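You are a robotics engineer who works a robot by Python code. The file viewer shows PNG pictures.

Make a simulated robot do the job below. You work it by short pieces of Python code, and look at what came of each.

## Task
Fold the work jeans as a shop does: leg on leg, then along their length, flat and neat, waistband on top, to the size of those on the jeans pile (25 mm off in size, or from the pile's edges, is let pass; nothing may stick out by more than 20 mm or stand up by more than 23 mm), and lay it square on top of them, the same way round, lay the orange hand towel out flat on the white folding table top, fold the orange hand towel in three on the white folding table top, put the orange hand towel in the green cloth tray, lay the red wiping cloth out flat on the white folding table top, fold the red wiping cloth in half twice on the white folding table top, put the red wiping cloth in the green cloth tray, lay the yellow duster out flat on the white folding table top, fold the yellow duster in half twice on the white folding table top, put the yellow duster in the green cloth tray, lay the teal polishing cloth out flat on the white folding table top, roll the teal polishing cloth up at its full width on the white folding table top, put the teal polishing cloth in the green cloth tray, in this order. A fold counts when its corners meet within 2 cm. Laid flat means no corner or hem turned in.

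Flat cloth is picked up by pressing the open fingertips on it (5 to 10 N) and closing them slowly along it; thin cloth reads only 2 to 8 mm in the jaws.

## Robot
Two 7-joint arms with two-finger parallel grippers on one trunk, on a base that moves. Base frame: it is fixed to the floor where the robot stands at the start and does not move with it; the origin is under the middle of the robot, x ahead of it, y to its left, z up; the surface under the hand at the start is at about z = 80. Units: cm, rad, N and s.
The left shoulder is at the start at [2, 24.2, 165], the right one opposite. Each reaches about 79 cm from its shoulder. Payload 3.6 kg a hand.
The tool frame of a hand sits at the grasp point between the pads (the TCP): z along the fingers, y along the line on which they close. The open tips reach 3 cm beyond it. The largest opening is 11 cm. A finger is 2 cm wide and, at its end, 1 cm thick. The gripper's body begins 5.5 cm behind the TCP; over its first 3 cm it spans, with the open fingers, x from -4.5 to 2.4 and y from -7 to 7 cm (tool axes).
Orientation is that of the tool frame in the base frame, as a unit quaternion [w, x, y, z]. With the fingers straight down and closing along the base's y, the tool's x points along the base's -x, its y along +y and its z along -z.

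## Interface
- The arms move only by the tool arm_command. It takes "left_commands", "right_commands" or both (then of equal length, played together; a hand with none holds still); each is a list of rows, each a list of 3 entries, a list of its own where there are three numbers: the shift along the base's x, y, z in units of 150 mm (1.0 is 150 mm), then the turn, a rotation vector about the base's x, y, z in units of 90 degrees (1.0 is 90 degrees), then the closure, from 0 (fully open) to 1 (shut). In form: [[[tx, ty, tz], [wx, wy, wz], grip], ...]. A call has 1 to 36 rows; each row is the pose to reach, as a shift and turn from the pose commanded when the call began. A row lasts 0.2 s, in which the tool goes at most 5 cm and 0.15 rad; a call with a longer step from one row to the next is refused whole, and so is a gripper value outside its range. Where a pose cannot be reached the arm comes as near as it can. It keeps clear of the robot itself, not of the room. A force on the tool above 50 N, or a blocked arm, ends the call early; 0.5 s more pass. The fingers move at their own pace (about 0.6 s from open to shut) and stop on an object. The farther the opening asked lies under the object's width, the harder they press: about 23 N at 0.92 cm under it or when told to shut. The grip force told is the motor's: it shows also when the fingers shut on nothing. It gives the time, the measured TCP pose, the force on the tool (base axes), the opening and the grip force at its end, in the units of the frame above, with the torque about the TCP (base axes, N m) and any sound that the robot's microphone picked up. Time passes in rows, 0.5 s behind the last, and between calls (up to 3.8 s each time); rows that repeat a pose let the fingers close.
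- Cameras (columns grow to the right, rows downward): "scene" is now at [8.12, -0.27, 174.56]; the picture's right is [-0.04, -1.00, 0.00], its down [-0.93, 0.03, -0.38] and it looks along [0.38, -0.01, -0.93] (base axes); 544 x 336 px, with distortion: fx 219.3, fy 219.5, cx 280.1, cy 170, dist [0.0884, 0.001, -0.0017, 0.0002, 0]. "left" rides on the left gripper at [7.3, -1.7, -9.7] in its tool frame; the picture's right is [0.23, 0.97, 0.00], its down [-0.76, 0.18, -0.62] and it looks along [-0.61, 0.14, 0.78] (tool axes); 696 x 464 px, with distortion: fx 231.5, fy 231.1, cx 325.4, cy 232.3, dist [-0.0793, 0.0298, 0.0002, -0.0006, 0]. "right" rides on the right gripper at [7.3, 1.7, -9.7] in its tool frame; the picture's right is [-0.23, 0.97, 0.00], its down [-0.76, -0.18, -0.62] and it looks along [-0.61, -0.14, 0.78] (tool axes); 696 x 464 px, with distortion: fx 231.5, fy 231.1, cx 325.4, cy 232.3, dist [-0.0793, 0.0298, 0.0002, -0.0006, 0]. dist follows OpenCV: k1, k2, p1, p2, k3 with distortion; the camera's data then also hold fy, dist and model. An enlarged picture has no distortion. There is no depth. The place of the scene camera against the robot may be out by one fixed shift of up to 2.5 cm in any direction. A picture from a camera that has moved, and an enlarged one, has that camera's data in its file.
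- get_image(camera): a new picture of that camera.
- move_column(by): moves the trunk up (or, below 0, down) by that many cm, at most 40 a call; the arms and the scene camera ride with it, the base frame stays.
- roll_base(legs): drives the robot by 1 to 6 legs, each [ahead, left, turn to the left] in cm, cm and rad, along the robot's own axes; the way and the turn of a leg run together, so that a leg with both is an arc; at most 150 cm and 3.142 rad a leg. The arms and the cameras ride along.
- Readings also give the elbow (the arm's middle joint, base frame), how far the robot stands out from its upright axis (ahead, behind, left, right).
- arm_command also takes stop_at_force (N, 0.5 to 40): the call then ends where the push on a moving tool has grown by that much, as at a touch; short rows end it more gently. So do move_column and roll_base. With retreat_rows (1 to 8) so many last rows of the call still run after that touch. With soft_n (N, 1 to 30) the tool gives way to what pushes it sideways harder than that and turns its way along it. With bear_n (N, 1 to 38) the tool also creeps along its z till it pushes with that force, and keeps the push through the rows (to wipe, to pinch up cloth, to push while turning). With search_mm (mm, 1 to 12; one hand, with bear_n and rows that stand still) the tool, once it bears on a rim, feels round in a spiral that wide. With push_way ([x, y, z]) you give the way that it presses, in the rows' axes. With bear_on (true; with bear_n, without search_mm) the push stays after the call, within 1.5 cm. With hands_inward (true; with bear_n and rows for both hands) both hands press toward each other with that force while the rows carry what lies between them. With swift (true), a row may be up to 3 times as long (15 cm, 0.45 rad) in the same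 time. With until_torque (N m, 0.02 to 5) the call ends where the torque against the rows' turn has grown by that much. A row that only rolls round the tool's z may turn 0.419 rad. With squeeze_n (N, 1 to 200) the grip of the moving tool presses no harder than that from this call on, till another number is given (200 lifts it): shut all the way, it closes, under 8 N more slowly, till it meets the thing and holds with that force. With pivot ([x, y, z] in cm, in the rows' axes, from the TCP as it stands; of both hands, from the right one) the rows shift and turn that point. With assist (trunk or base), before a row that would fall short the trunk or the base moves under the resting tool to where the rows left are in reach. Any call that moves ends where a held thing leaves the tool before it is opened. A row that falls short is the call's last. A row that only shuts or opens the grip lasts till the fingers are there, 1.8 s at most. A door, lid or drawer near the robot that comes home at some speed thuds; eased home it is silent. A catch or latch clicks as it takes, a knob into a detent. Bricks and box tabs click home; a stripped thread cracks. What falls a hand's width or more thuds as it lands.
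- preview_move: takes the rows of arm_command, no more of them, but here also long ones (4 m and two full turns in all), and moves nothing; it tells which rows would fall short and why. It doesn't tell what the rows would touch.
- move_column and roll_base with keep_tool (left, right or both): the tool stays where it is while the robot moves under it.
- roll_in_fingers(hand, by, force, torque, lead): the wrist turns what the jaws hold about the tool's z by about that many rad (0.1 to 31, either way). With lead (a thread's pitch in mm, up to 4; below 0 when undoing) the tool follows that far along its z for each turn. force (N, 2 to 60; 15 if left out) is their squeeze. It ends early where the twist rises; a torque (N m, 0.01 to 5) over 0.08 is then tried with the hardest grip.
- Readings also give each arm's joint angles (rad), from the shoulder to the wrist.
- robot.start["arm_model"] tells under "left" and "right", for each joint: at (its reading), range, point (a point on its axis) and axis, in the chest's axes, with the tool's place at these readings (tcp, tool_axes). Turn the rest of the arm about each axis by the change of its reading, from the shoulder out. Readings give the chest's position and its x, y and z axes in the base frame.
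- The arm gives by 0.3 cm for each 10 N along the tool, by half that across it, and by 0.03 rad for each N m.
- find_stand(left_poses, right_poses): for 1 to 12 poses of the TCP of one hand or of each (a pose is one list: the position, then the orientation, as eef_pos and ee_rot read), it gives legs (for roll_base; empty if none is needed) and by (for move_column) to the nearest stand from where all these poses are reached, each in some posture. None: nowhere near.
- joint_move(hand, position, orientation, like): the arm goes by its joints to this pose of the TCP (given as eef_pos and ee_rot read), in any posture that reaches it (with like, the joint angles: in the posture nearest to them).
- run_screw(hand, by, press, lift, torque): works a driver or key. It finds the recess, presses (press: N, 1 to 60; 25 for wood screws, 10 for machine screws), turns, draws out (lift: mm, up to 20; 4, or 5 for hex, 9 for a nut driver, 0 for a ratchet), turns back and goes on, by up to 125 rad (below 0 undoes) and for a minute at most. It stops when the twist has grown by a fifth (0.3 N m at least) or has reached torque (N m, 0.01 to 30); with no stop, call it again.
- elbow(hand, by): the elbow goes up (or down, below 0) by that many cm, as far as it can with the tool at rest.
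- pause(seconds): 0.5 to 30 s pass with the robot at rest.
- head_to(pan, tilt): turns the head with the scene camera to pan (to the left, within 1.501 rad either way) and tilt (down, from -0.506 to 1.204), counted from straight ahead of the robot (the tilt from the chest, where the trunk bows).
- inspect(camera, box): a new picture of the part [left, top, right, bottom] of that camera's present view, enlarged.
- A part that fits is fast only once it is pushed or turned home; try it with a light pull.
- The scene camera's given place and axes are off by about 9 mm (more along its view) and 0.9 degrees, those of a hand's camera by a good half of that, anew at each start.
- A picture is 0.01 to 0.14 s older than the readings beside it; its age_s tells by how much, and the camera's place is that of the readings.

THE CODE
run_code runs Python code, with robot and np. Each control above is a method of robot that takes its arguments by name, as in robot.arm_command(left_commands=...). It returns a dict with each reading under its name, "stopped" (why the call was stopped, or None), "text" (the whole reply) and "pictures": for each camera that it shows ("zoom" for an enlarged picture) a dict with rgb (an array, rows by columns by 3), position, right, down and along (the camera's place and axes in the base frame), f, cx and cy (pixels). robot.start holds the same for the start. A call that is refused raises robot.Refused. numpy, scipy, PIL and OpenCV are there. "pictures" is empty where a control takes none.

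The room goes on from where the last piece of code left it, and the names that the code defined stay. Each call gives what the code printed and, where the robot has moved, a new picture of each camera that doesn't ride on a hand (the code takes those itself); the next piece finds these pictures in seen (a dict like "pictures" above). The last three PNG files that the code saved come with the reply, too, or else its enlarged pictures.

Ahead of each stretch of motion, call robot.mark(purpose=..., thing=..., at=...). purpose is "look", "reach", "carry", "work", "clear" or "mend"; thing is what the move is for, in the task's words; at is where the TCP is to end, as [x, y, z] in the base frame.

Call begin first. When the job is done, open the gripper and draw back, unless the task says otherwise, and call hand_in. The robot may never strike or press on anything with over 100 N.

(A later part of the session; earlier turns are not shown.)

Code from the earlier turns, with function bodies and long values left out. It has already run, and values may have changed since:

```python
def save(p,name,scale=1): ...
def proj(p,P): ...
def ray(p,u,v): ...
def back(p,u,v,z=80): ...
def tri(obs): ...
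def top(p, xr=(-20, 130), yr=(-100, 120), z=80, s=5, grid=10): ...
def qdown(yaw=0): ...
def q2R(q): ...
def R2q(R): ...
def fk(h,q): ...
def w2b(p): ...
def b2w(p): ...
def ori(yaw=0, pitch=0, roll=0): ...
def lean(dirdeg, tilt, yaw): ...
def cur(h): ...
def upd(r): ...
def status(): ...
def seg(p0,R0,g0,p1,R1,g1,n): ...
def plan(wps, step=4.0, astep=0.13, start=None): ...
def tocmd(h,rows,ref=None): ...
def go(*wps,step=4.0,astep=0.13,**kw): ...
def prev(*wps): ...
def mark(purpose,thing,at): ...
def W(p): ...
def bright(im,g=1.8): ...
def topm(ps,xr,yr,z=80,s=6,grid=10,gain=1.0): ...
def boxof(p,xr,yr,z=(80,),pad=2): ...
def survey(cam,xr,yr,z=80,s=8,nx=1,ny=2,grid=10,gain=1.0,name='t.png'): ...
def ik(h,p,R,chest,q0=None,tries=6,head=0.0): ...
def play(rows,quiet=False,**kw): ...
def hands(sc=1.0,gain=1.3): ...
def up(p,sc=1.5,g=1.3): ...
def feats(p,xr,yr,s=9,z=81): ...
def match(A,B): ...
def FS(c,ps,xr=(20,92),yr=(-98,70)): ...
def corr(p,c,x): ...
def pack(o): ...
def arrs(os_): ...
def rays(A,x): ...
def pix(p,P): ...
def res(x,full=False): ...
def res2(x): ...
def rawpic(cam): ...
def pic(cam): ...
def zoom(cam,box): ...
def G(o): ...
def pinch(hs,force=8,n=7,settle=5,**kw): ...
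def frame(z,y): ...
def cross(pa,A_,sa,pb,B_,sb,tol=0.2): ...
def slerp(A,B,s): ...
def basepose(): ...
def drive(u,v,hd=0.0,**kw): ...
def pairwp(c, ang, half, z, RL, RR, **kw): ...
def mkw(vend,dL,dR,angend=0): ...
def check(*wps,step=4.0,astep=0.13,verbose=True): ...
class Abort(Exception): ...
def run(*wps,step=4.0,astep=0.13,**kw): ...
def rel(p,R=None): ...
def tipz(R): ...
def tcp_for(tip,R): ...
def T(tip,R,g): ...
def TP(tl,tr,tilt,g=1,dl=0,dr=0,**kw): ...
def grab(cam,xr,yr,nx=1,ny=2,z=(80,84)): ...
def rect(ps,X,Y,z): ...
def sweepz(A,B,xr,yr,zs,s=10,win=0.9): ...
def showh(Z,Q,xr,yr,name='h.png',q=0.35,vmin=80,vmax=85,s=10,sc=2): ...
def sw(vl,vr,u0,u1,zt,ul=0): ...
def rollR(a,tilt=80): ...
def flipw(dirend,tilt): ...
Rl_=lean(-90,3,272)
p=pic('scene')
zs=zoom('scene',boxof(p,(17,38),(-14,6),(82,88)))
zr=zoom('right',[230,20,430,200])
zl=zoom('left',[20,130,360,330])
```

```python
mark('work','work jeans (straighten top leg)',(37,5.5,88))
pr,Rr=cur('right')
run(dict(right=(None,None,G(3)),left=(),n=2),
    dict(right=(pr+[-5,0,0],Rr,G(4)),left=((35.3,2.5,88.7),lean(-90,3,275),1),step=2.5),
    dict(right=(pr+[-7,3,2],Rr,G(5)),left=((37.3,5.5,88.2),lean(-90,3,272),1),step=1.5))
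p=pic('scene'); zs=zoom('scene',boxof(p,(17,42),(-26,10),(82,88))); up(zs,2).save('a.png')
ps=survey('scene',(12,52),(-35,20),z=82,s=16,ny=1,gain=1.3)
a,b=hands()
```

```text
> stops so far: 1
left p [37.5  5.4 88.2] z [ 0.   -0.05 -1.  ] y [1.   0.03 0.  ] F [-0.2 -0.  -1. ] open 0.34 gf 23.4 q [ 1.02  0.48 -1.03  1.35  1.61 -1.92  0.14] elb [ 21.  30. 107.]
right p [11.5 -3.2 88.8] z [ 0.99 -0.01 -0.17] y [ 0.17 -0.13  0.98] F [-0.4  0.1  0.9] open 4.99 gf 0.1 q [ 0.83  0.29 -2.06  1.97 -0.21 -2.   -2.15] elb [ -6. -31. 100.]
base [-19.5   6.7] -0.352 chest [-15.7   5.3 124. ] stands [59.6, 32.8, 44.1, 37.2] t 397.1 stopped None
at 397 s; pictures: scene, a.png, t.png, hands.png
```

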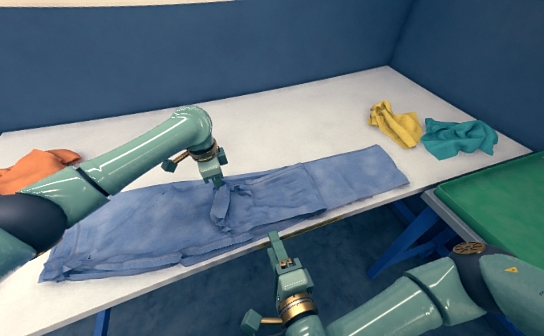

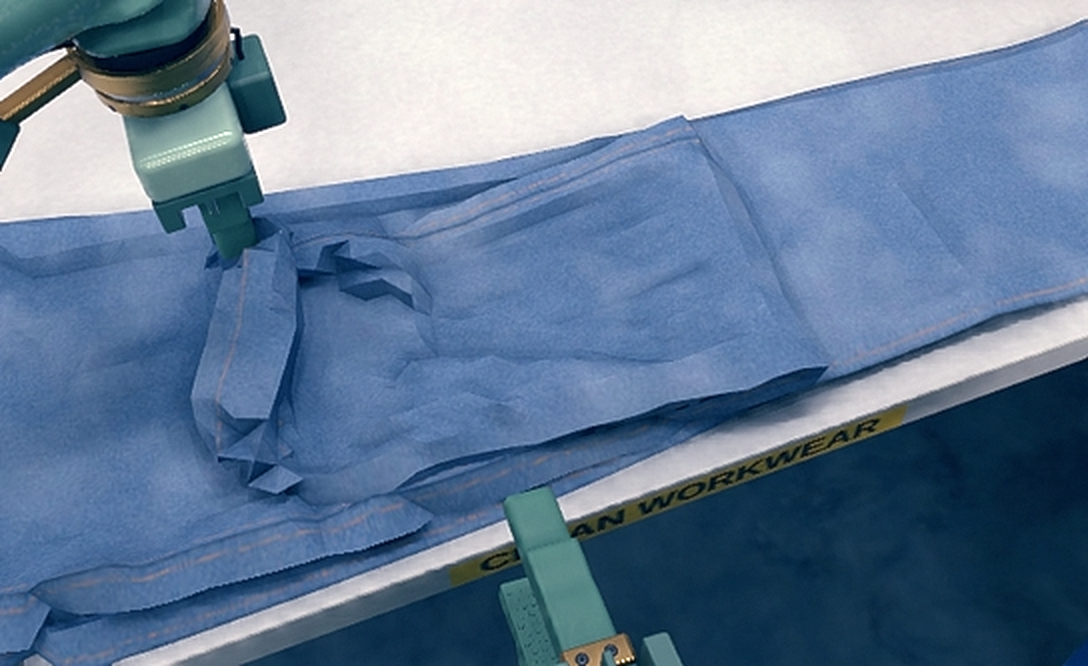

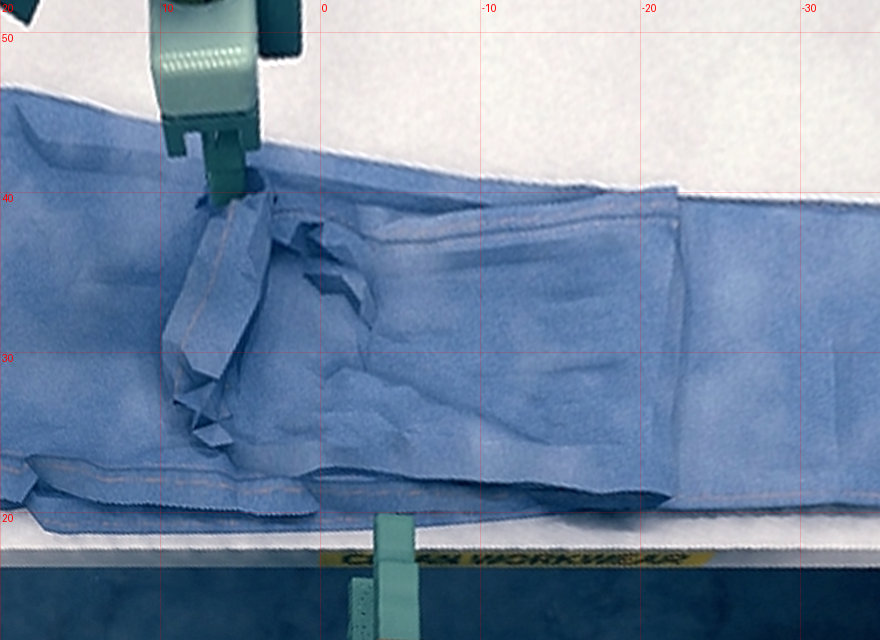

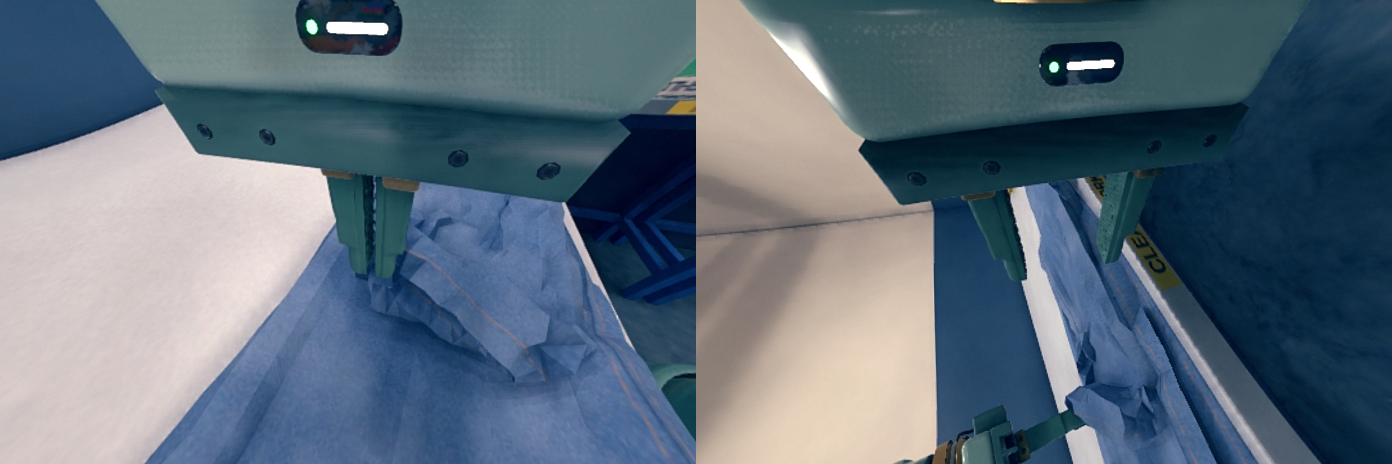

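```python
p=pic('scene'); zs=zoom('scene',boxof(p,(20,34),(0,13),(82,86))); up(zs,2).save('a.png')
p=pic('right'); zr=zoom('right',boxof(p,(21,32),(3,11),(81,87))); up(zr,1.5,1.6).save('b.png')
p=pic('left'); zl=zoom('left',boxof(p,(21,34),(2,12),(81,86))); up(zl,1.5,1.5).save('c.png')
```

```text
at 397 s; pictures: a.png, b.png, c.png
```

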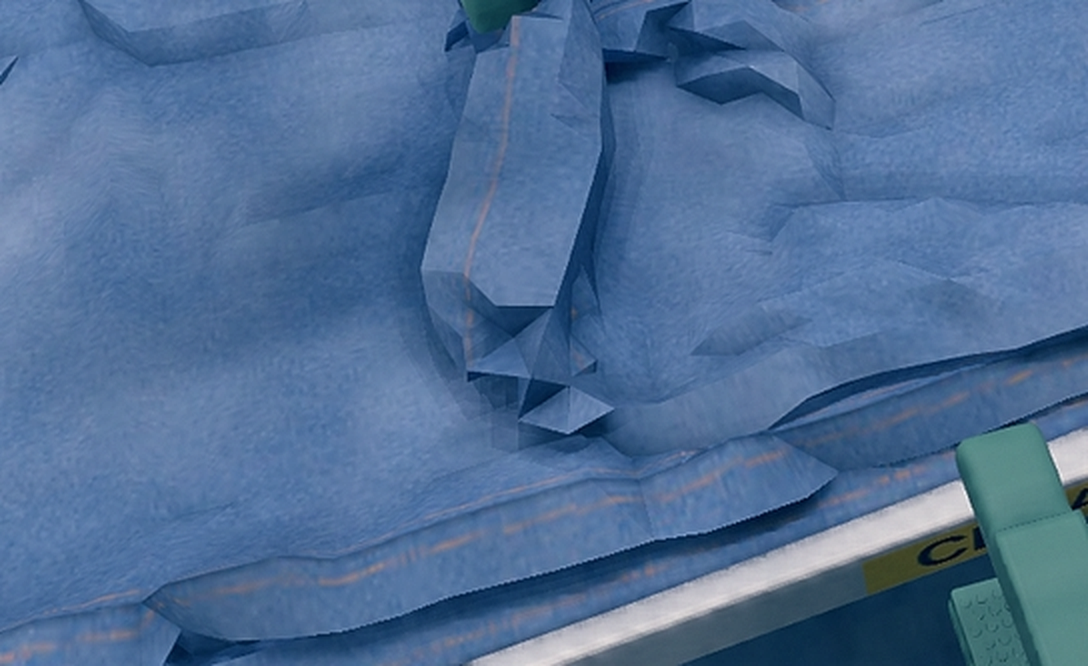

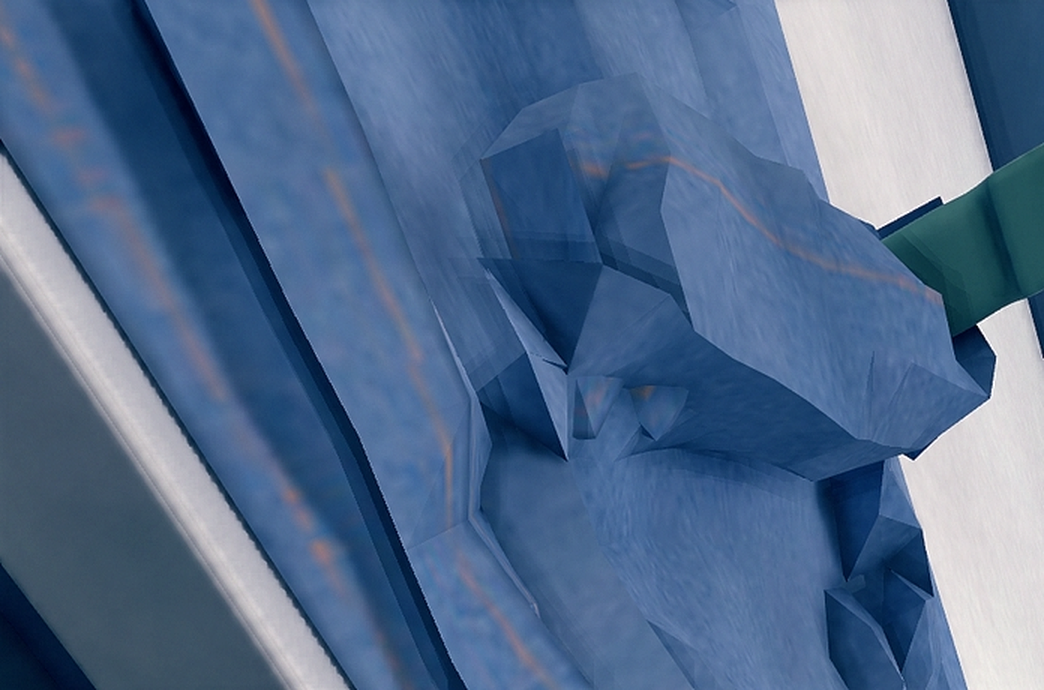

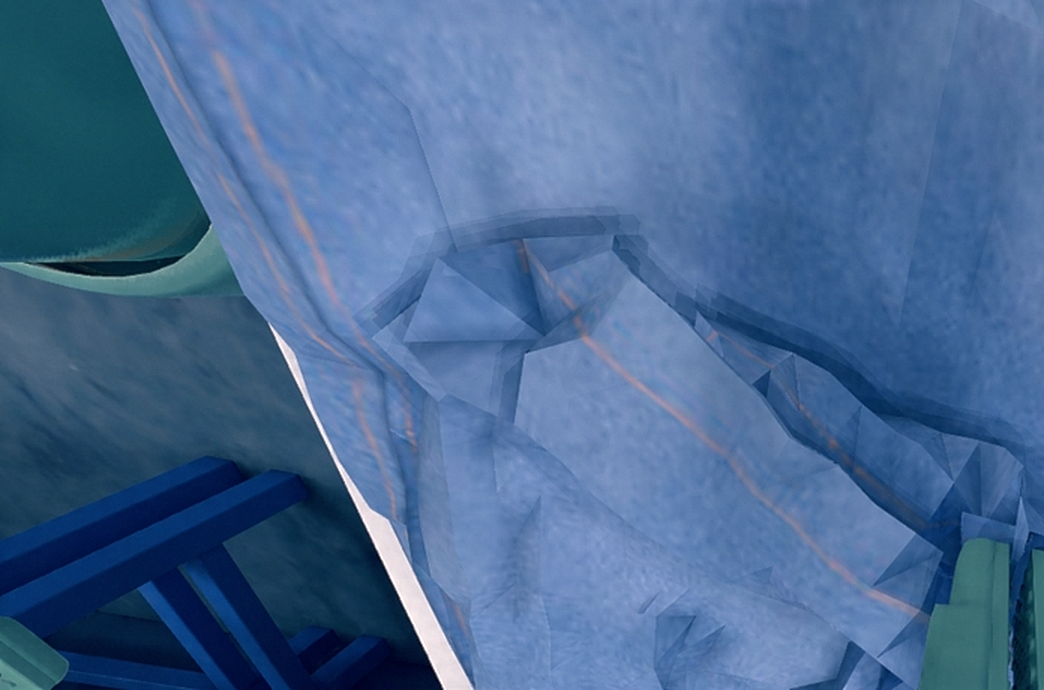

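```python
import datetime; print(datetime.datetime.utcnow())
mark('work','work jeans (lift hem of top leg)',(34.5,-8,104))
Rside=lean(0,72,180)
run(dict(left=((37,2,94),lean(-90,3,272),1),right=((11.5,-4,90.5),rollR(140,76),G(5.5)),step=3),
    dict(left=((34.5,-8,105),lean(-90,10,272),1),right=((12,-7,93),Rside,G(6)),step=3))
p=pic('scene'); zs=zoom('scene',boxof(p,(17,42),(-26,5),(82,100))); up(zs,2).save('a.png')
a,b=hands()
```

```text
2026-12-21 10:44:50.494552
PREVIEW(12 rows): right hand would fall short: row 2, 3, 4, 5, 6, 7, 8, 9, 10, 11, 12 (row 2: the arm would meet the robot's body; short by 0.4 cm and 0.122 rad; the last pose is in reach with the trunk moved by 5.0 cm; with assist the robot looks for a place from which the rows are in reach)
Traceback (most recent call last):
  File "code108", line 5, in <module>
    run(dict(left=((37,2,94),lean(-90,3,272),1),right=((11.5,-4,90.5),rollR(140,76),G(5.5)),step=3),
    ~~~^^^^^^^^^^^^^^^^^^^^^^^^^^^^^^^^^^^^^^^^^^^^^^^^^^^^^^^^^^^^^^^^^^^^^^^^^^^^^^^^^^^^^^^^^^^^^
  File "code52", line 12, in run
    if not check(*wps,step=step,astep=astep): raise Abort('preview')
                                              ^^^^^^^^^^^^^^^^^^^^^^
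Abort: preview
at 397 s; pictures: scene
```

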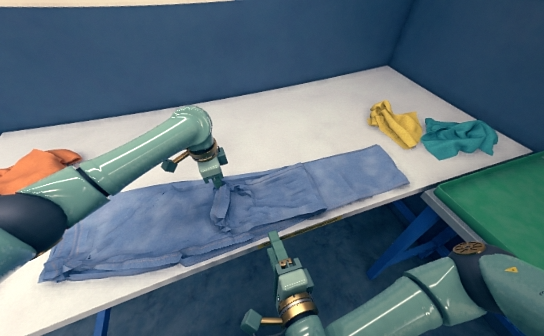

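```python
for pos,Rr_ in [((17,-10,95),lean(0,60,180)),((18,-10,97),lean(15,55,180+15)),((17,-8,95),lean(20,65,200))]:
    print(pos,check(dict(left=((37,2,94),lean(-90,3,272),1),right=((14.5,-5,91.5),slerp(cur('right')[1],Rr_,0.25),G(5.5)),step=3),
    dict(left=((34.5,-8,105),lean(-90,10,272),1),right=(pos,Rr_,G(6)),step=3)))
```

```text
(17, -10, 95) True
(18, -10, 97) True
(17, -8, 95) True
at 397 s; pictures: scene
```

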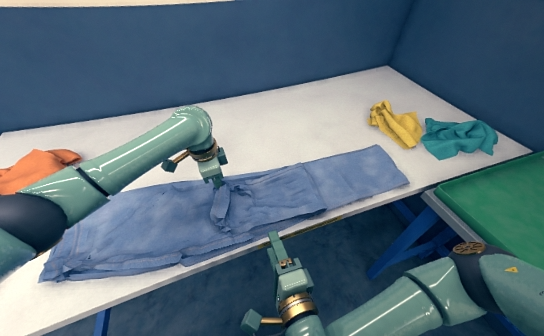

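```python
mark('work','work jeans (lift hem of top leg)',(34.5,-8,105))
Rr_=lean(10,62,190); pos=(16.5,-9,95)
run(dict(left=((37,2,94),lean(-90,3,272),1),right=((14,-5,91.5),slerp(cur('right')[1],Rr_,0.25),G(5.5)),step=3),
    dict(left=((34.5,-8,105),lean(-90,10,272),1),right=(pos,Rr_,G(6)),step=3))
p=pic('scene'); zs=zoom('scene',boxof(p,(17,42),(-26,5),(82,100))); up(zs,2).save('a.png')
a,b=hands()
```

```text
> stops so far: 1
left p [ 34.4  -8.  104.9] z [ 0.01 -0.17 -0.99] y [1.   0.04 0.  ] F [ 0.4 -0.5 -0.9] open 0.34 gf 23.4 q [ 1.37  0.24 -1.08  1.32  1.94 -2.12  0.51] elb [ 24.  22. 116.]
right p [16.5 -9.  95. ] z [ 0.87  0.15 -0.47] y [ 0.17 -0.99 -0.01] F [-0.4  0.   0.7] open 5.92 gf 0.1 q [ 1.31  0.51 -2.04  2.28  0.24 -1.57 -0.96] elb [ -2. -40. 112.]
base [-19.5   6.7] -0.352 chest [-15.7   5.3 124. ] stands [61.1, 32.8, 36.7, 44.2] t 401.2 stopped None
at 402 s; pictures: scene, a.png, hands.png
```

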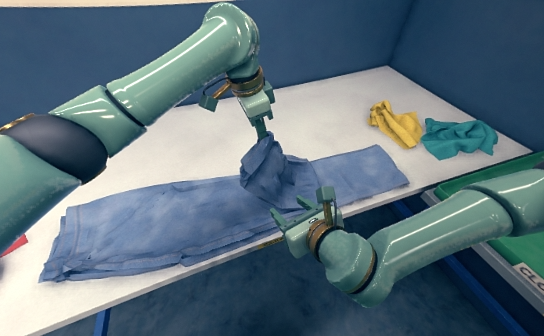

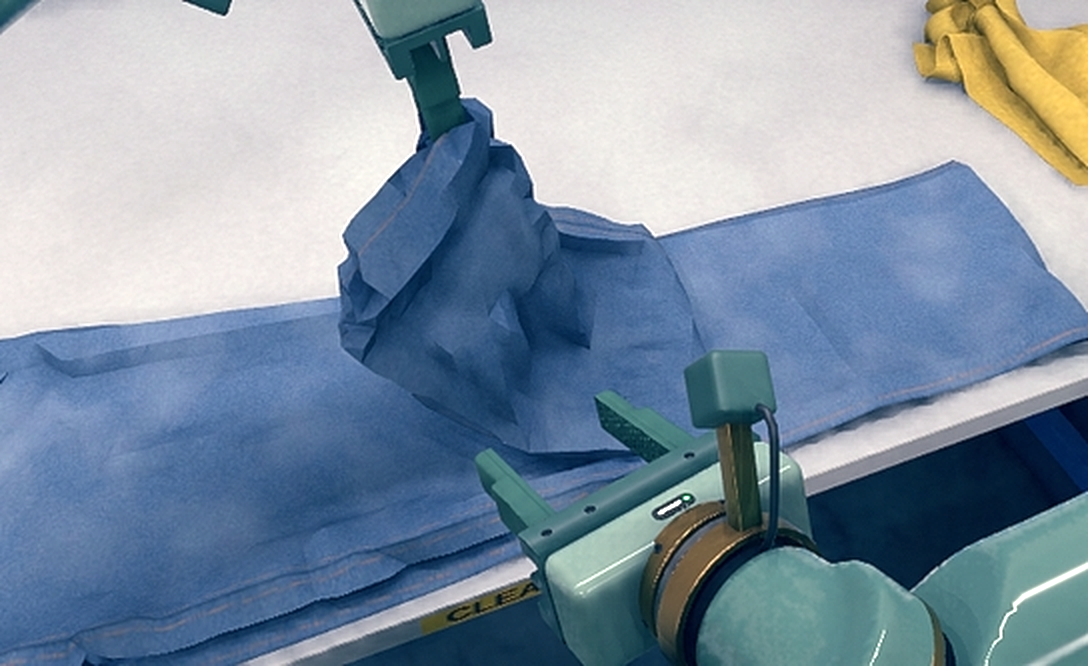

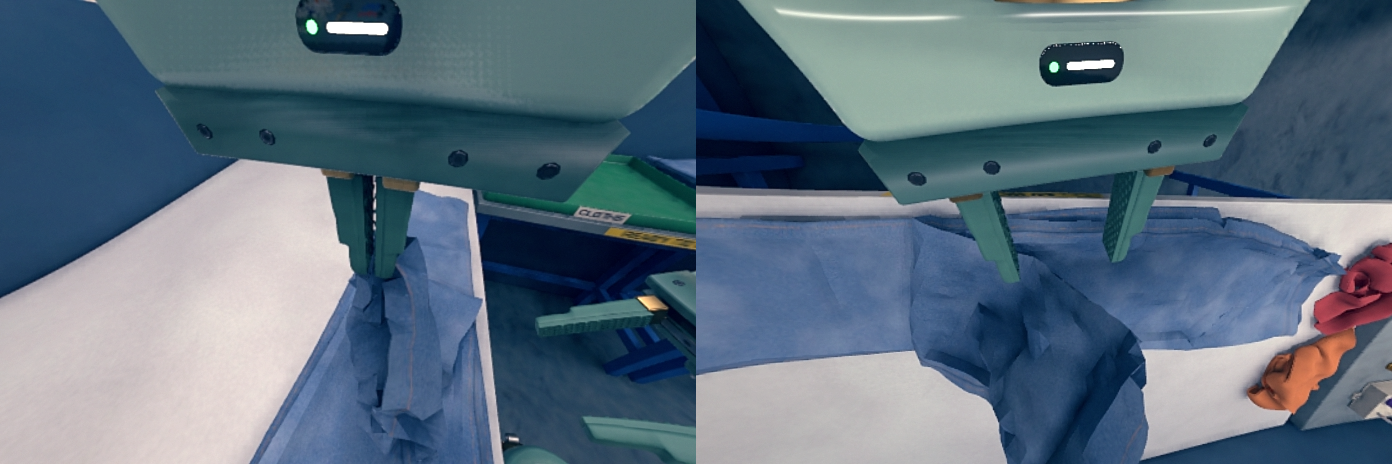

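```python
p=pic('scene'); zs=zoom('scene',boxof(p,(26,36),(-10,3),(87,102))); up(zs,2,1.5).save('a.png')
p=pic('right'); zr=zoom('right',[200,0,440,180]); up(zr,1.5,1.8).save('b.png')
p=pic('left'); zl=zoom('left',[200,5,400,200]); up(zl,1.5,1.5).save('c.png')
```

```text
at 402 s; pictures: a.png, b.png, c.png
```

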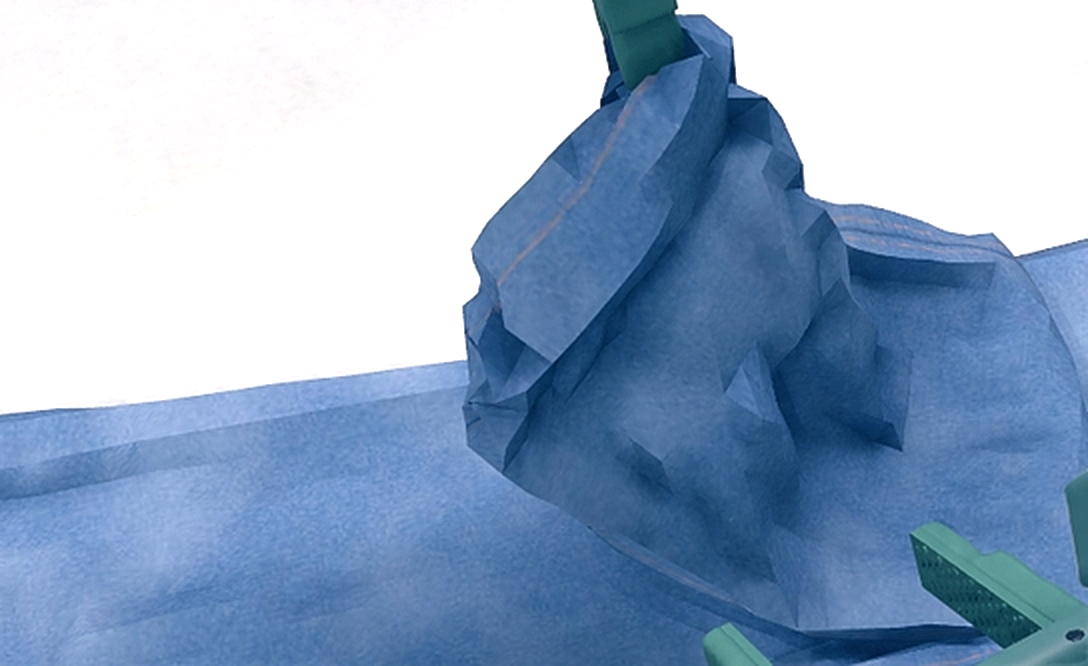

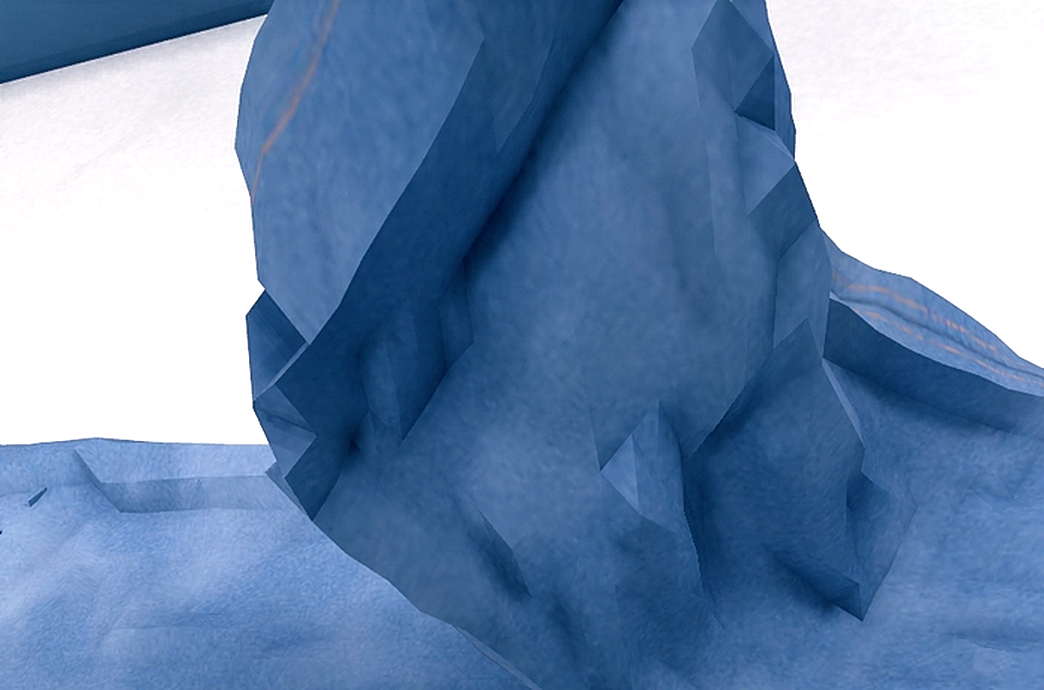

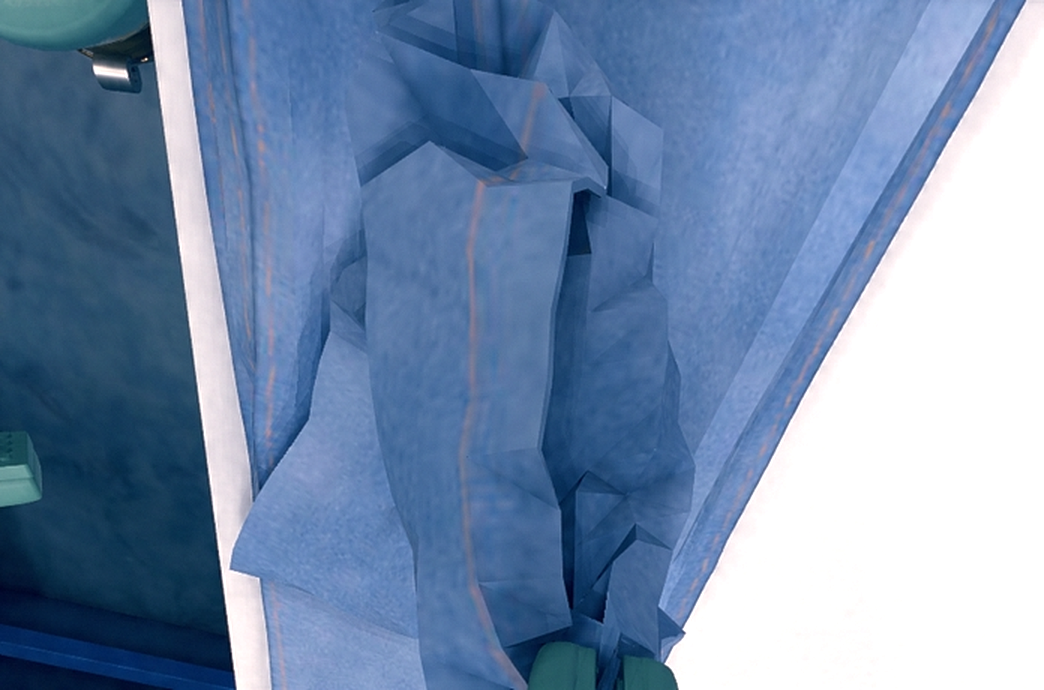

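```python
mark('work','work jeans (turn hem of top leg)',(36,-9,108))
run(dict(left=((36,-9,108),lean(-30,12,345),1),astep=0.14))
p=pic('scene'); zs=zoom('scene',boxof(p,(20,38),(-16,3),(87,106))); up(zs,2,1.3).save('a.png')
p=pic('right'); zr=zoom('right',[180,0,500,240]); up(zr,1.5,1.6).save('b.png')
p=pic('left'); zl=zoom('left',[180,5,500,240]); up(zl,1.5,1.5).save('c.png')
```

```text
> stops so far: 1
left p [ 36.1  -9.  108.1] z [ 0.17 -0.11 -0.98] y [ 0.26  0.96 -0.06] F [ 0.9 -0.  -2.2] open 0.32 gf 22.8 q [ 1.55  0.22 -1.27  1.3   1.9  -2.04  1.79] elb [ 25.  20. 121.]
right p [16.5 -9.1 95. ] z [ 0.87  0.15 -0.47] y [ 0.17 -0.99 -0.  ] F [ 0.6  0.3 -0.4] open 5.92 gf 0.1 q [ 1.31  0.51 -2.04  2.28  0.23 -1.57 -0.96] elb [ -2. -40. 112.]
base [-19.5   6.7] -0.352 chest [-15.8   5.1 124.1] stands [60.6, 32.8, 35.5, 44.2] t 404.6 stopped None
at 405 s; pictures: scene, a.png, b.png, c.png
```

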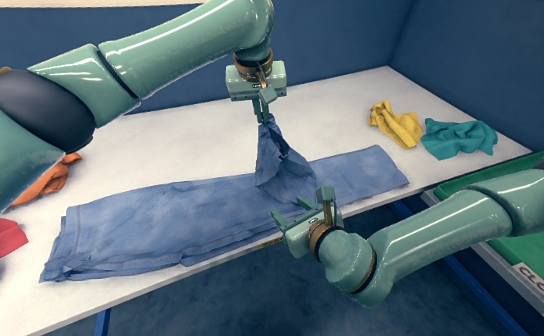

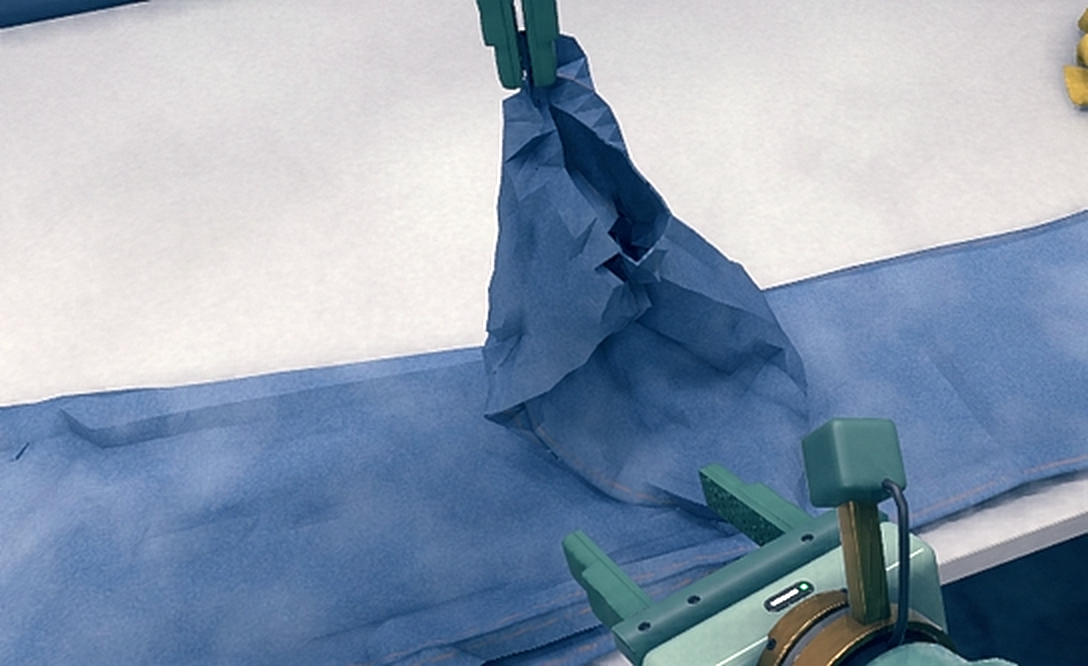

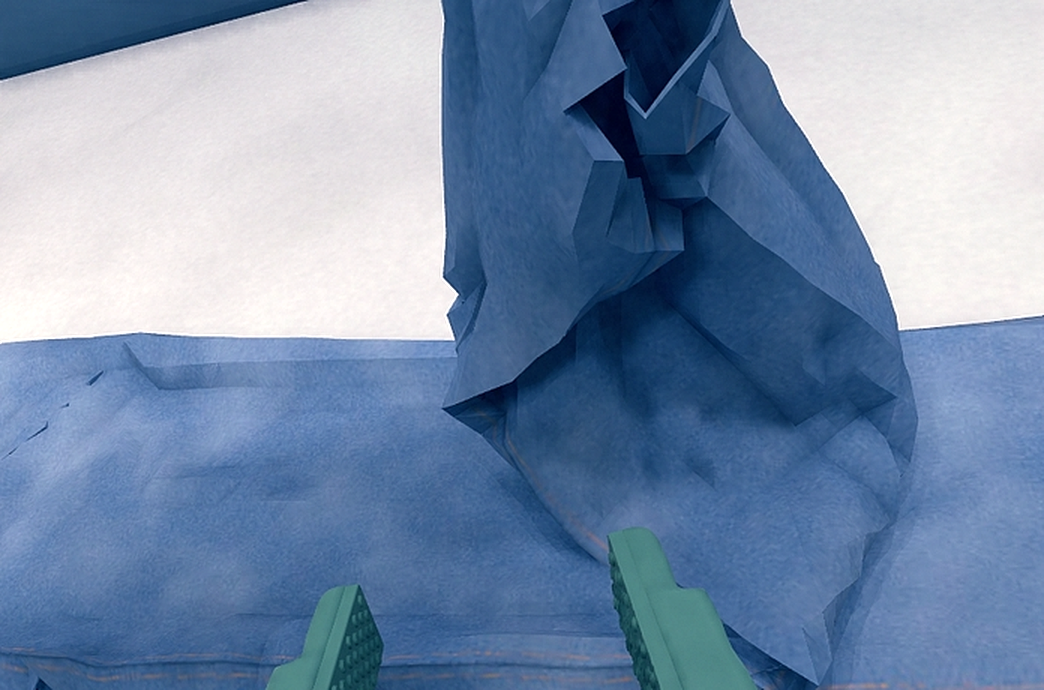

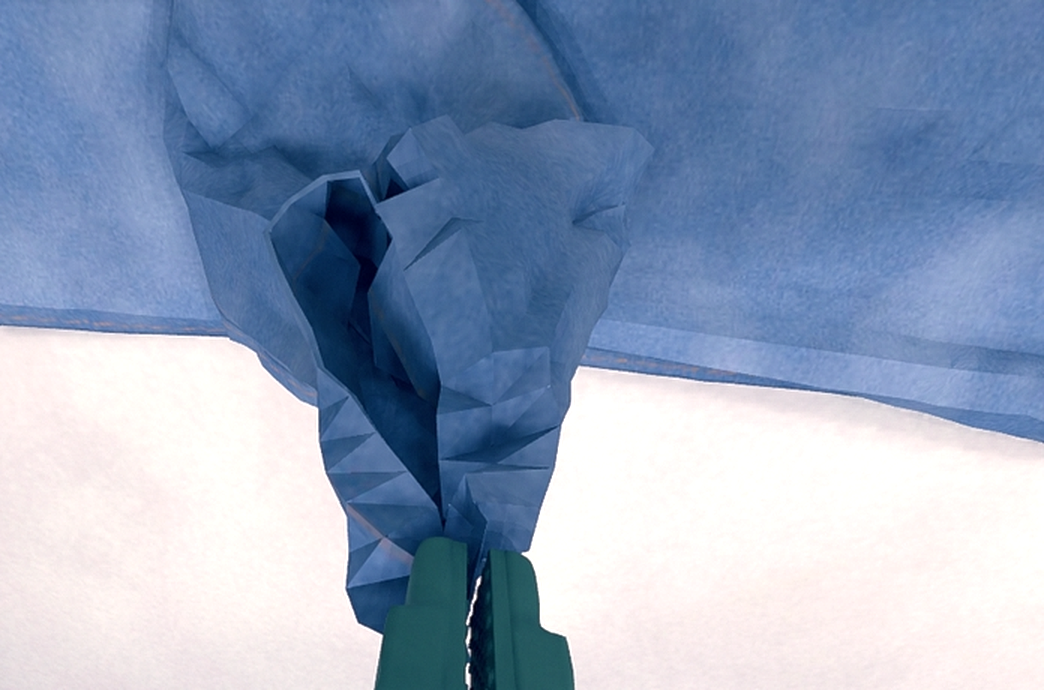

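```python
print(tri([(zs,637/2,260/2),(zr,645/1.5,116/1.5)]))
print(tri([(zs,637/2,260/2),(zr,645/1.5,116/1.5),(zl,360/1.5,172/1.5)]))
cross(zs,{'V':(637,260),'Vr':(668,213),'hole':(598,266),'low':(648,305),'corner':(486,415),'Vl':(622,250)},2,zr,{'V':(645,116),'Vr':(728,3),'hole':(566,110),'low':(682,250),'corner':(443,407),'Vl':(625,93)},1.5,tol=0.3)
cross(zs,{'V':(637,260),'Vr':(668,213),'hole':(598,266),'low':(648,305),'corner':(486,415),'Vl':(622,250)},2,zl,{'a':(360,172),'b':(325,175),'c':(272,228),'d':(378,205),'e':(440,178),'f':(445,118),'g':(652,145)},1.5,tol=0.3)
p=pic('scene'); zs2=zoom('scene',boxof(p,(28,36),(-14,-5),(93,104))); up(zs2,2,1.6).save('a.png')
```

```text
(array([ 31.92201843, -12.62865429,  96.19702969]), [np.float64(0.05781240138003959), np.float64(0.057812401380023304)])
(array([ 30.91075786, -12.47287247,  96.89760721]), [np.float64(0.3268551622917976), np.float64(0.19639419901214322), np.float64(0.1695735332074364)])
V [('V', [31.9, -12.6, 96.2], 0.06), ('Vl', [30.8, -12.1, 97.4], 0.11)]
Vr [('Vr', [33.1, -14.7, 97.7], 0.09)]
hole [('hole', [31.7, -10.5, 96.8], 0.02), ('low', [44.3, -15.1, 83.3], 0.16)]
low [('hole', [26.0, -10.8, 99.6], 0.03), ('low', [33.2, -13.9, 91.3], 0.09)]
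corner [('corner', [32.7, -4.2, 86.2], 0.14)]
Vl [('V', [33.9, -12.7, 95.1], 0.02), ('Vl', [32.6, -12.1, 96.5], 0.04)]
V [('a', [30.6, -12.2, 97.7], 0.1), ('d', [31.4, -12.3, 96.8], 0.12)]
Vr [('c', [31.1, -13.9, 99.7], 0.05)]
hole [('e', [30.8, -10.3, 97.8], 0.12), ('f', [29.5, -9.9, 99.1], 0.14)]
low [('a', [31.5, -13.3, 93.2], 0.15), ('d', [32.6, -13.5, 91.9], 0.12)]
corner [('g', [32.3, -4.3, 86.7], 0.18)]
Vl [('d', [31.2, -11.8, 98.0], 0.18)]
at 405 s; pictures: a.png
```

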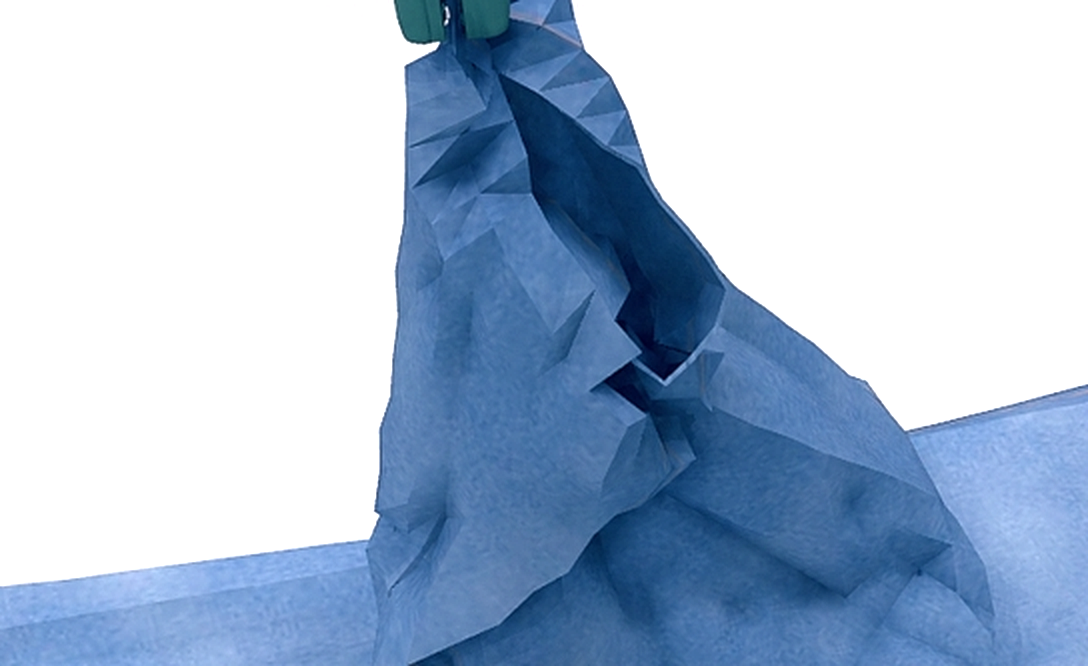

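```python
P=np.array([32.3,-13.4,96.8]); zt=np.array([0.74,0.0,-0.67]); s_=np.array([-1.2,2.2,-1.4]); y_=-np.cross(zt,s_)
Rg=frame(zt,y_); print(Rg.as_matrix().T.round(2))
mark('reach','work jeans (hem of top leg)',tuple(tcp_for(P+1.6*zt,Rg)))
run(dict(right=T(P-3.0*zt,Rg,G(2.4)),step=3))
p=pic('right'); zr=zoom('right',[240,110,420,260]); im=up(zr,1.5,1.6); im.save('b.png')
p=pic('scene'); zs=zoom('scene',boxof(p,(26,36),(-17,-7),(93,102))); up(zs,2,1.6).save('a.png')
p=pic('left'); zl=zoom('left',[200,5,400,160]); up(zl,1.5,1.5).save('c.png')
```

```text
[[ 0.43 -0.77  0.48]
 [-0.51 -0.64 -0.57]
 [ 0.74  0.   -0.67]]
  > stops so far: 1
left p [ 36.   -9.  108.1] z [ 0.17 -0.11 -0.98] y [ 0.26  0.96 -0.06] F [-0.2  0.3 -0.8] open 0.32 gf 22.8 q [ 1.55  0.22 -1.26  1.3   1.91 -2.04  1.79] elb [ 25.  20. 121.]
right p [ 28.1 -13.3 100.8] z [ 0.74 -0.   -0.67] y [-0.52 -0.64 -0.57] F [ 0.1  0.8 -0.1] open 2.43 gf 0.1 q [ 1.34  0.47 -1.54  1.98  0.9  -1.52 -0.55] elb [ -0. -38. 115.]
base [-19.5   6.7] -0.352 chest [-15.6   5.1 124. ] stands [60.6, 32.8, 35.5, 41.3] t 407.4 stopped None
at 407 s; pictures: scene, b.png, a.png, c.png
```

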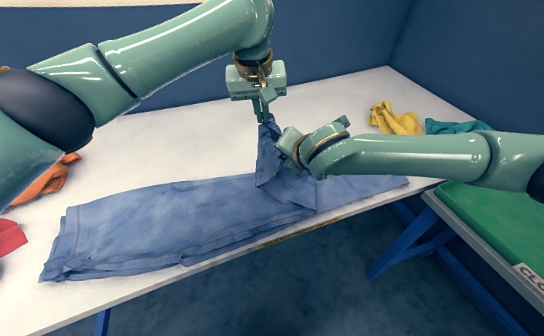

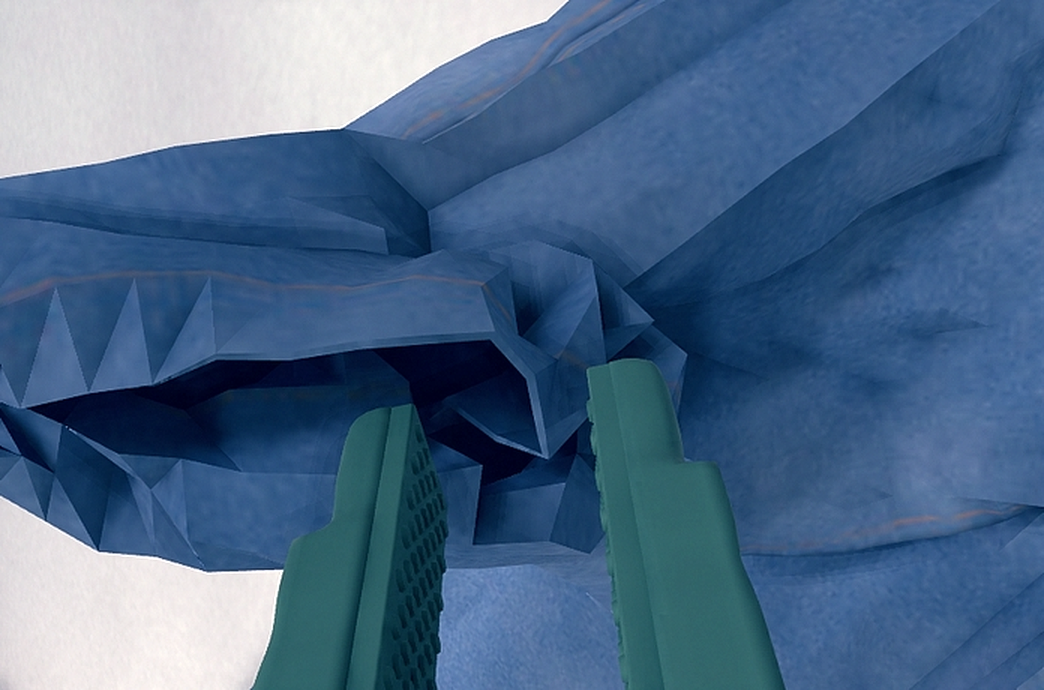

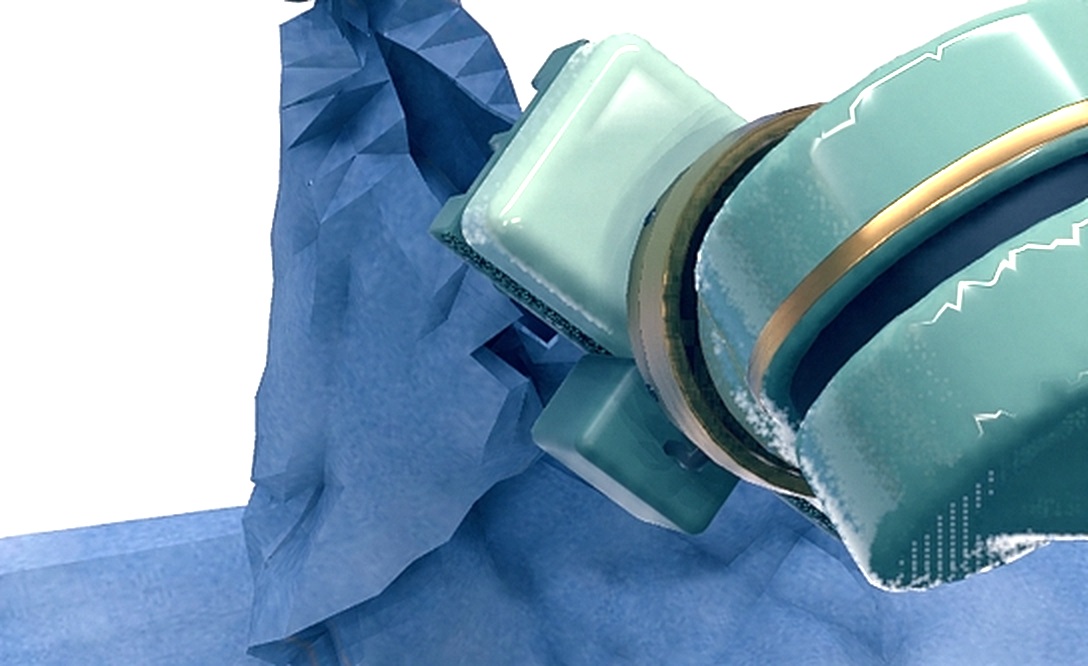

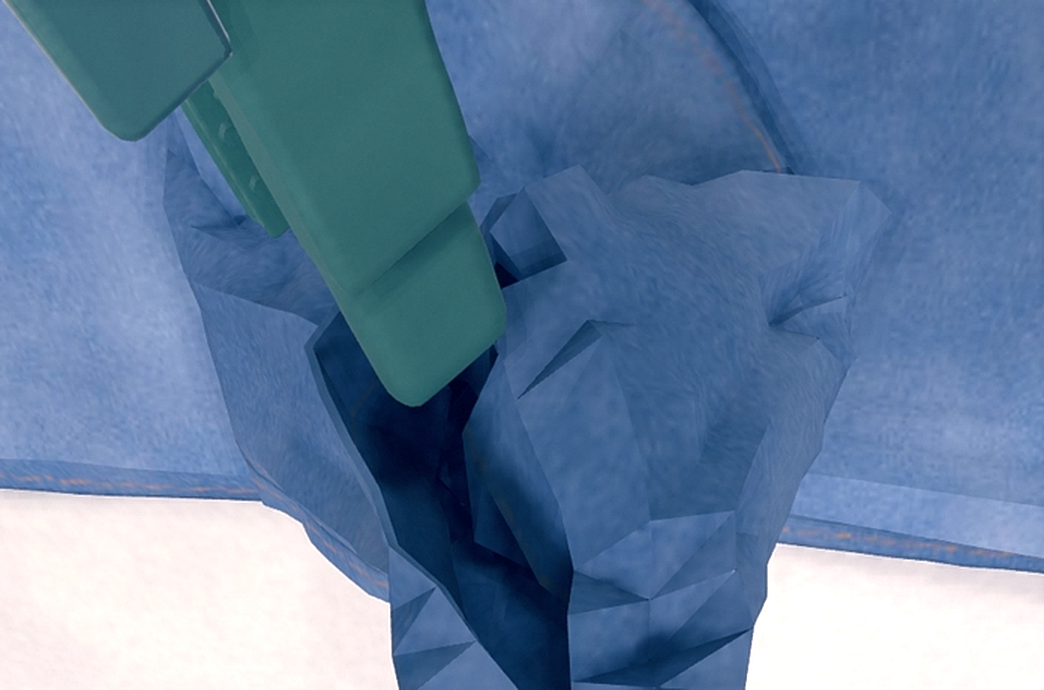

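```python
print(proj(zr,np.array([P,[31.8,-12.5,96.3],[33.1,-14.7,97.7]]))*1.5)
run(dict(right=T(P+1.4*zt,Rg,G(2.4)),step=1.5),dict(right=(None,None,1),n=3),dict(right=(),n=1))
p=pic('right'); zr=zoom('right',[240,110,420,260]); im=up(zr,1.5,1.6); im.save('b.png')
p=pic('left'); zl=zoom('left',[200,5,400,160]); up(zl,1.5,1.5).save('c.png')
```

```text
[[506.03501534 344.40365941]
 [517.97468109 402.63364945]
 [476.95819028 248.56209609]]
  > stops so far: 1
left p [ 36.1  -9.  108. ] z [ 0.17 -0.11 -0.98] y [ 0.26  0.96 -0.06] F [-0.1 -0.7 -1.1] open 0.32 gf 22.9 q [ 1.55  0.22 -1.26  1.3   1.91 -2.04  1.79] elb [ 25.  20. 120.]
right p [ 30.9 -13.5  97.8] z [ 0.74  0.   -0.67] y [-0.51 -0.64 -0.57] F [ 0.5 -0.2  1.1] open 0.29 gf 2.7 q [ 1.31  0.42 -1.56  1.82  0.82 -1.37 -0.63] elb [  0. -37. 113.]
base [-19.5   6.7] -0.352 chest [-15.6   5.1 124. ] stands [60.6, 32.8, 35.5, 39.7] t 414.3 stopped None
at 414 s; pictures: scene, b.png, c.png
```

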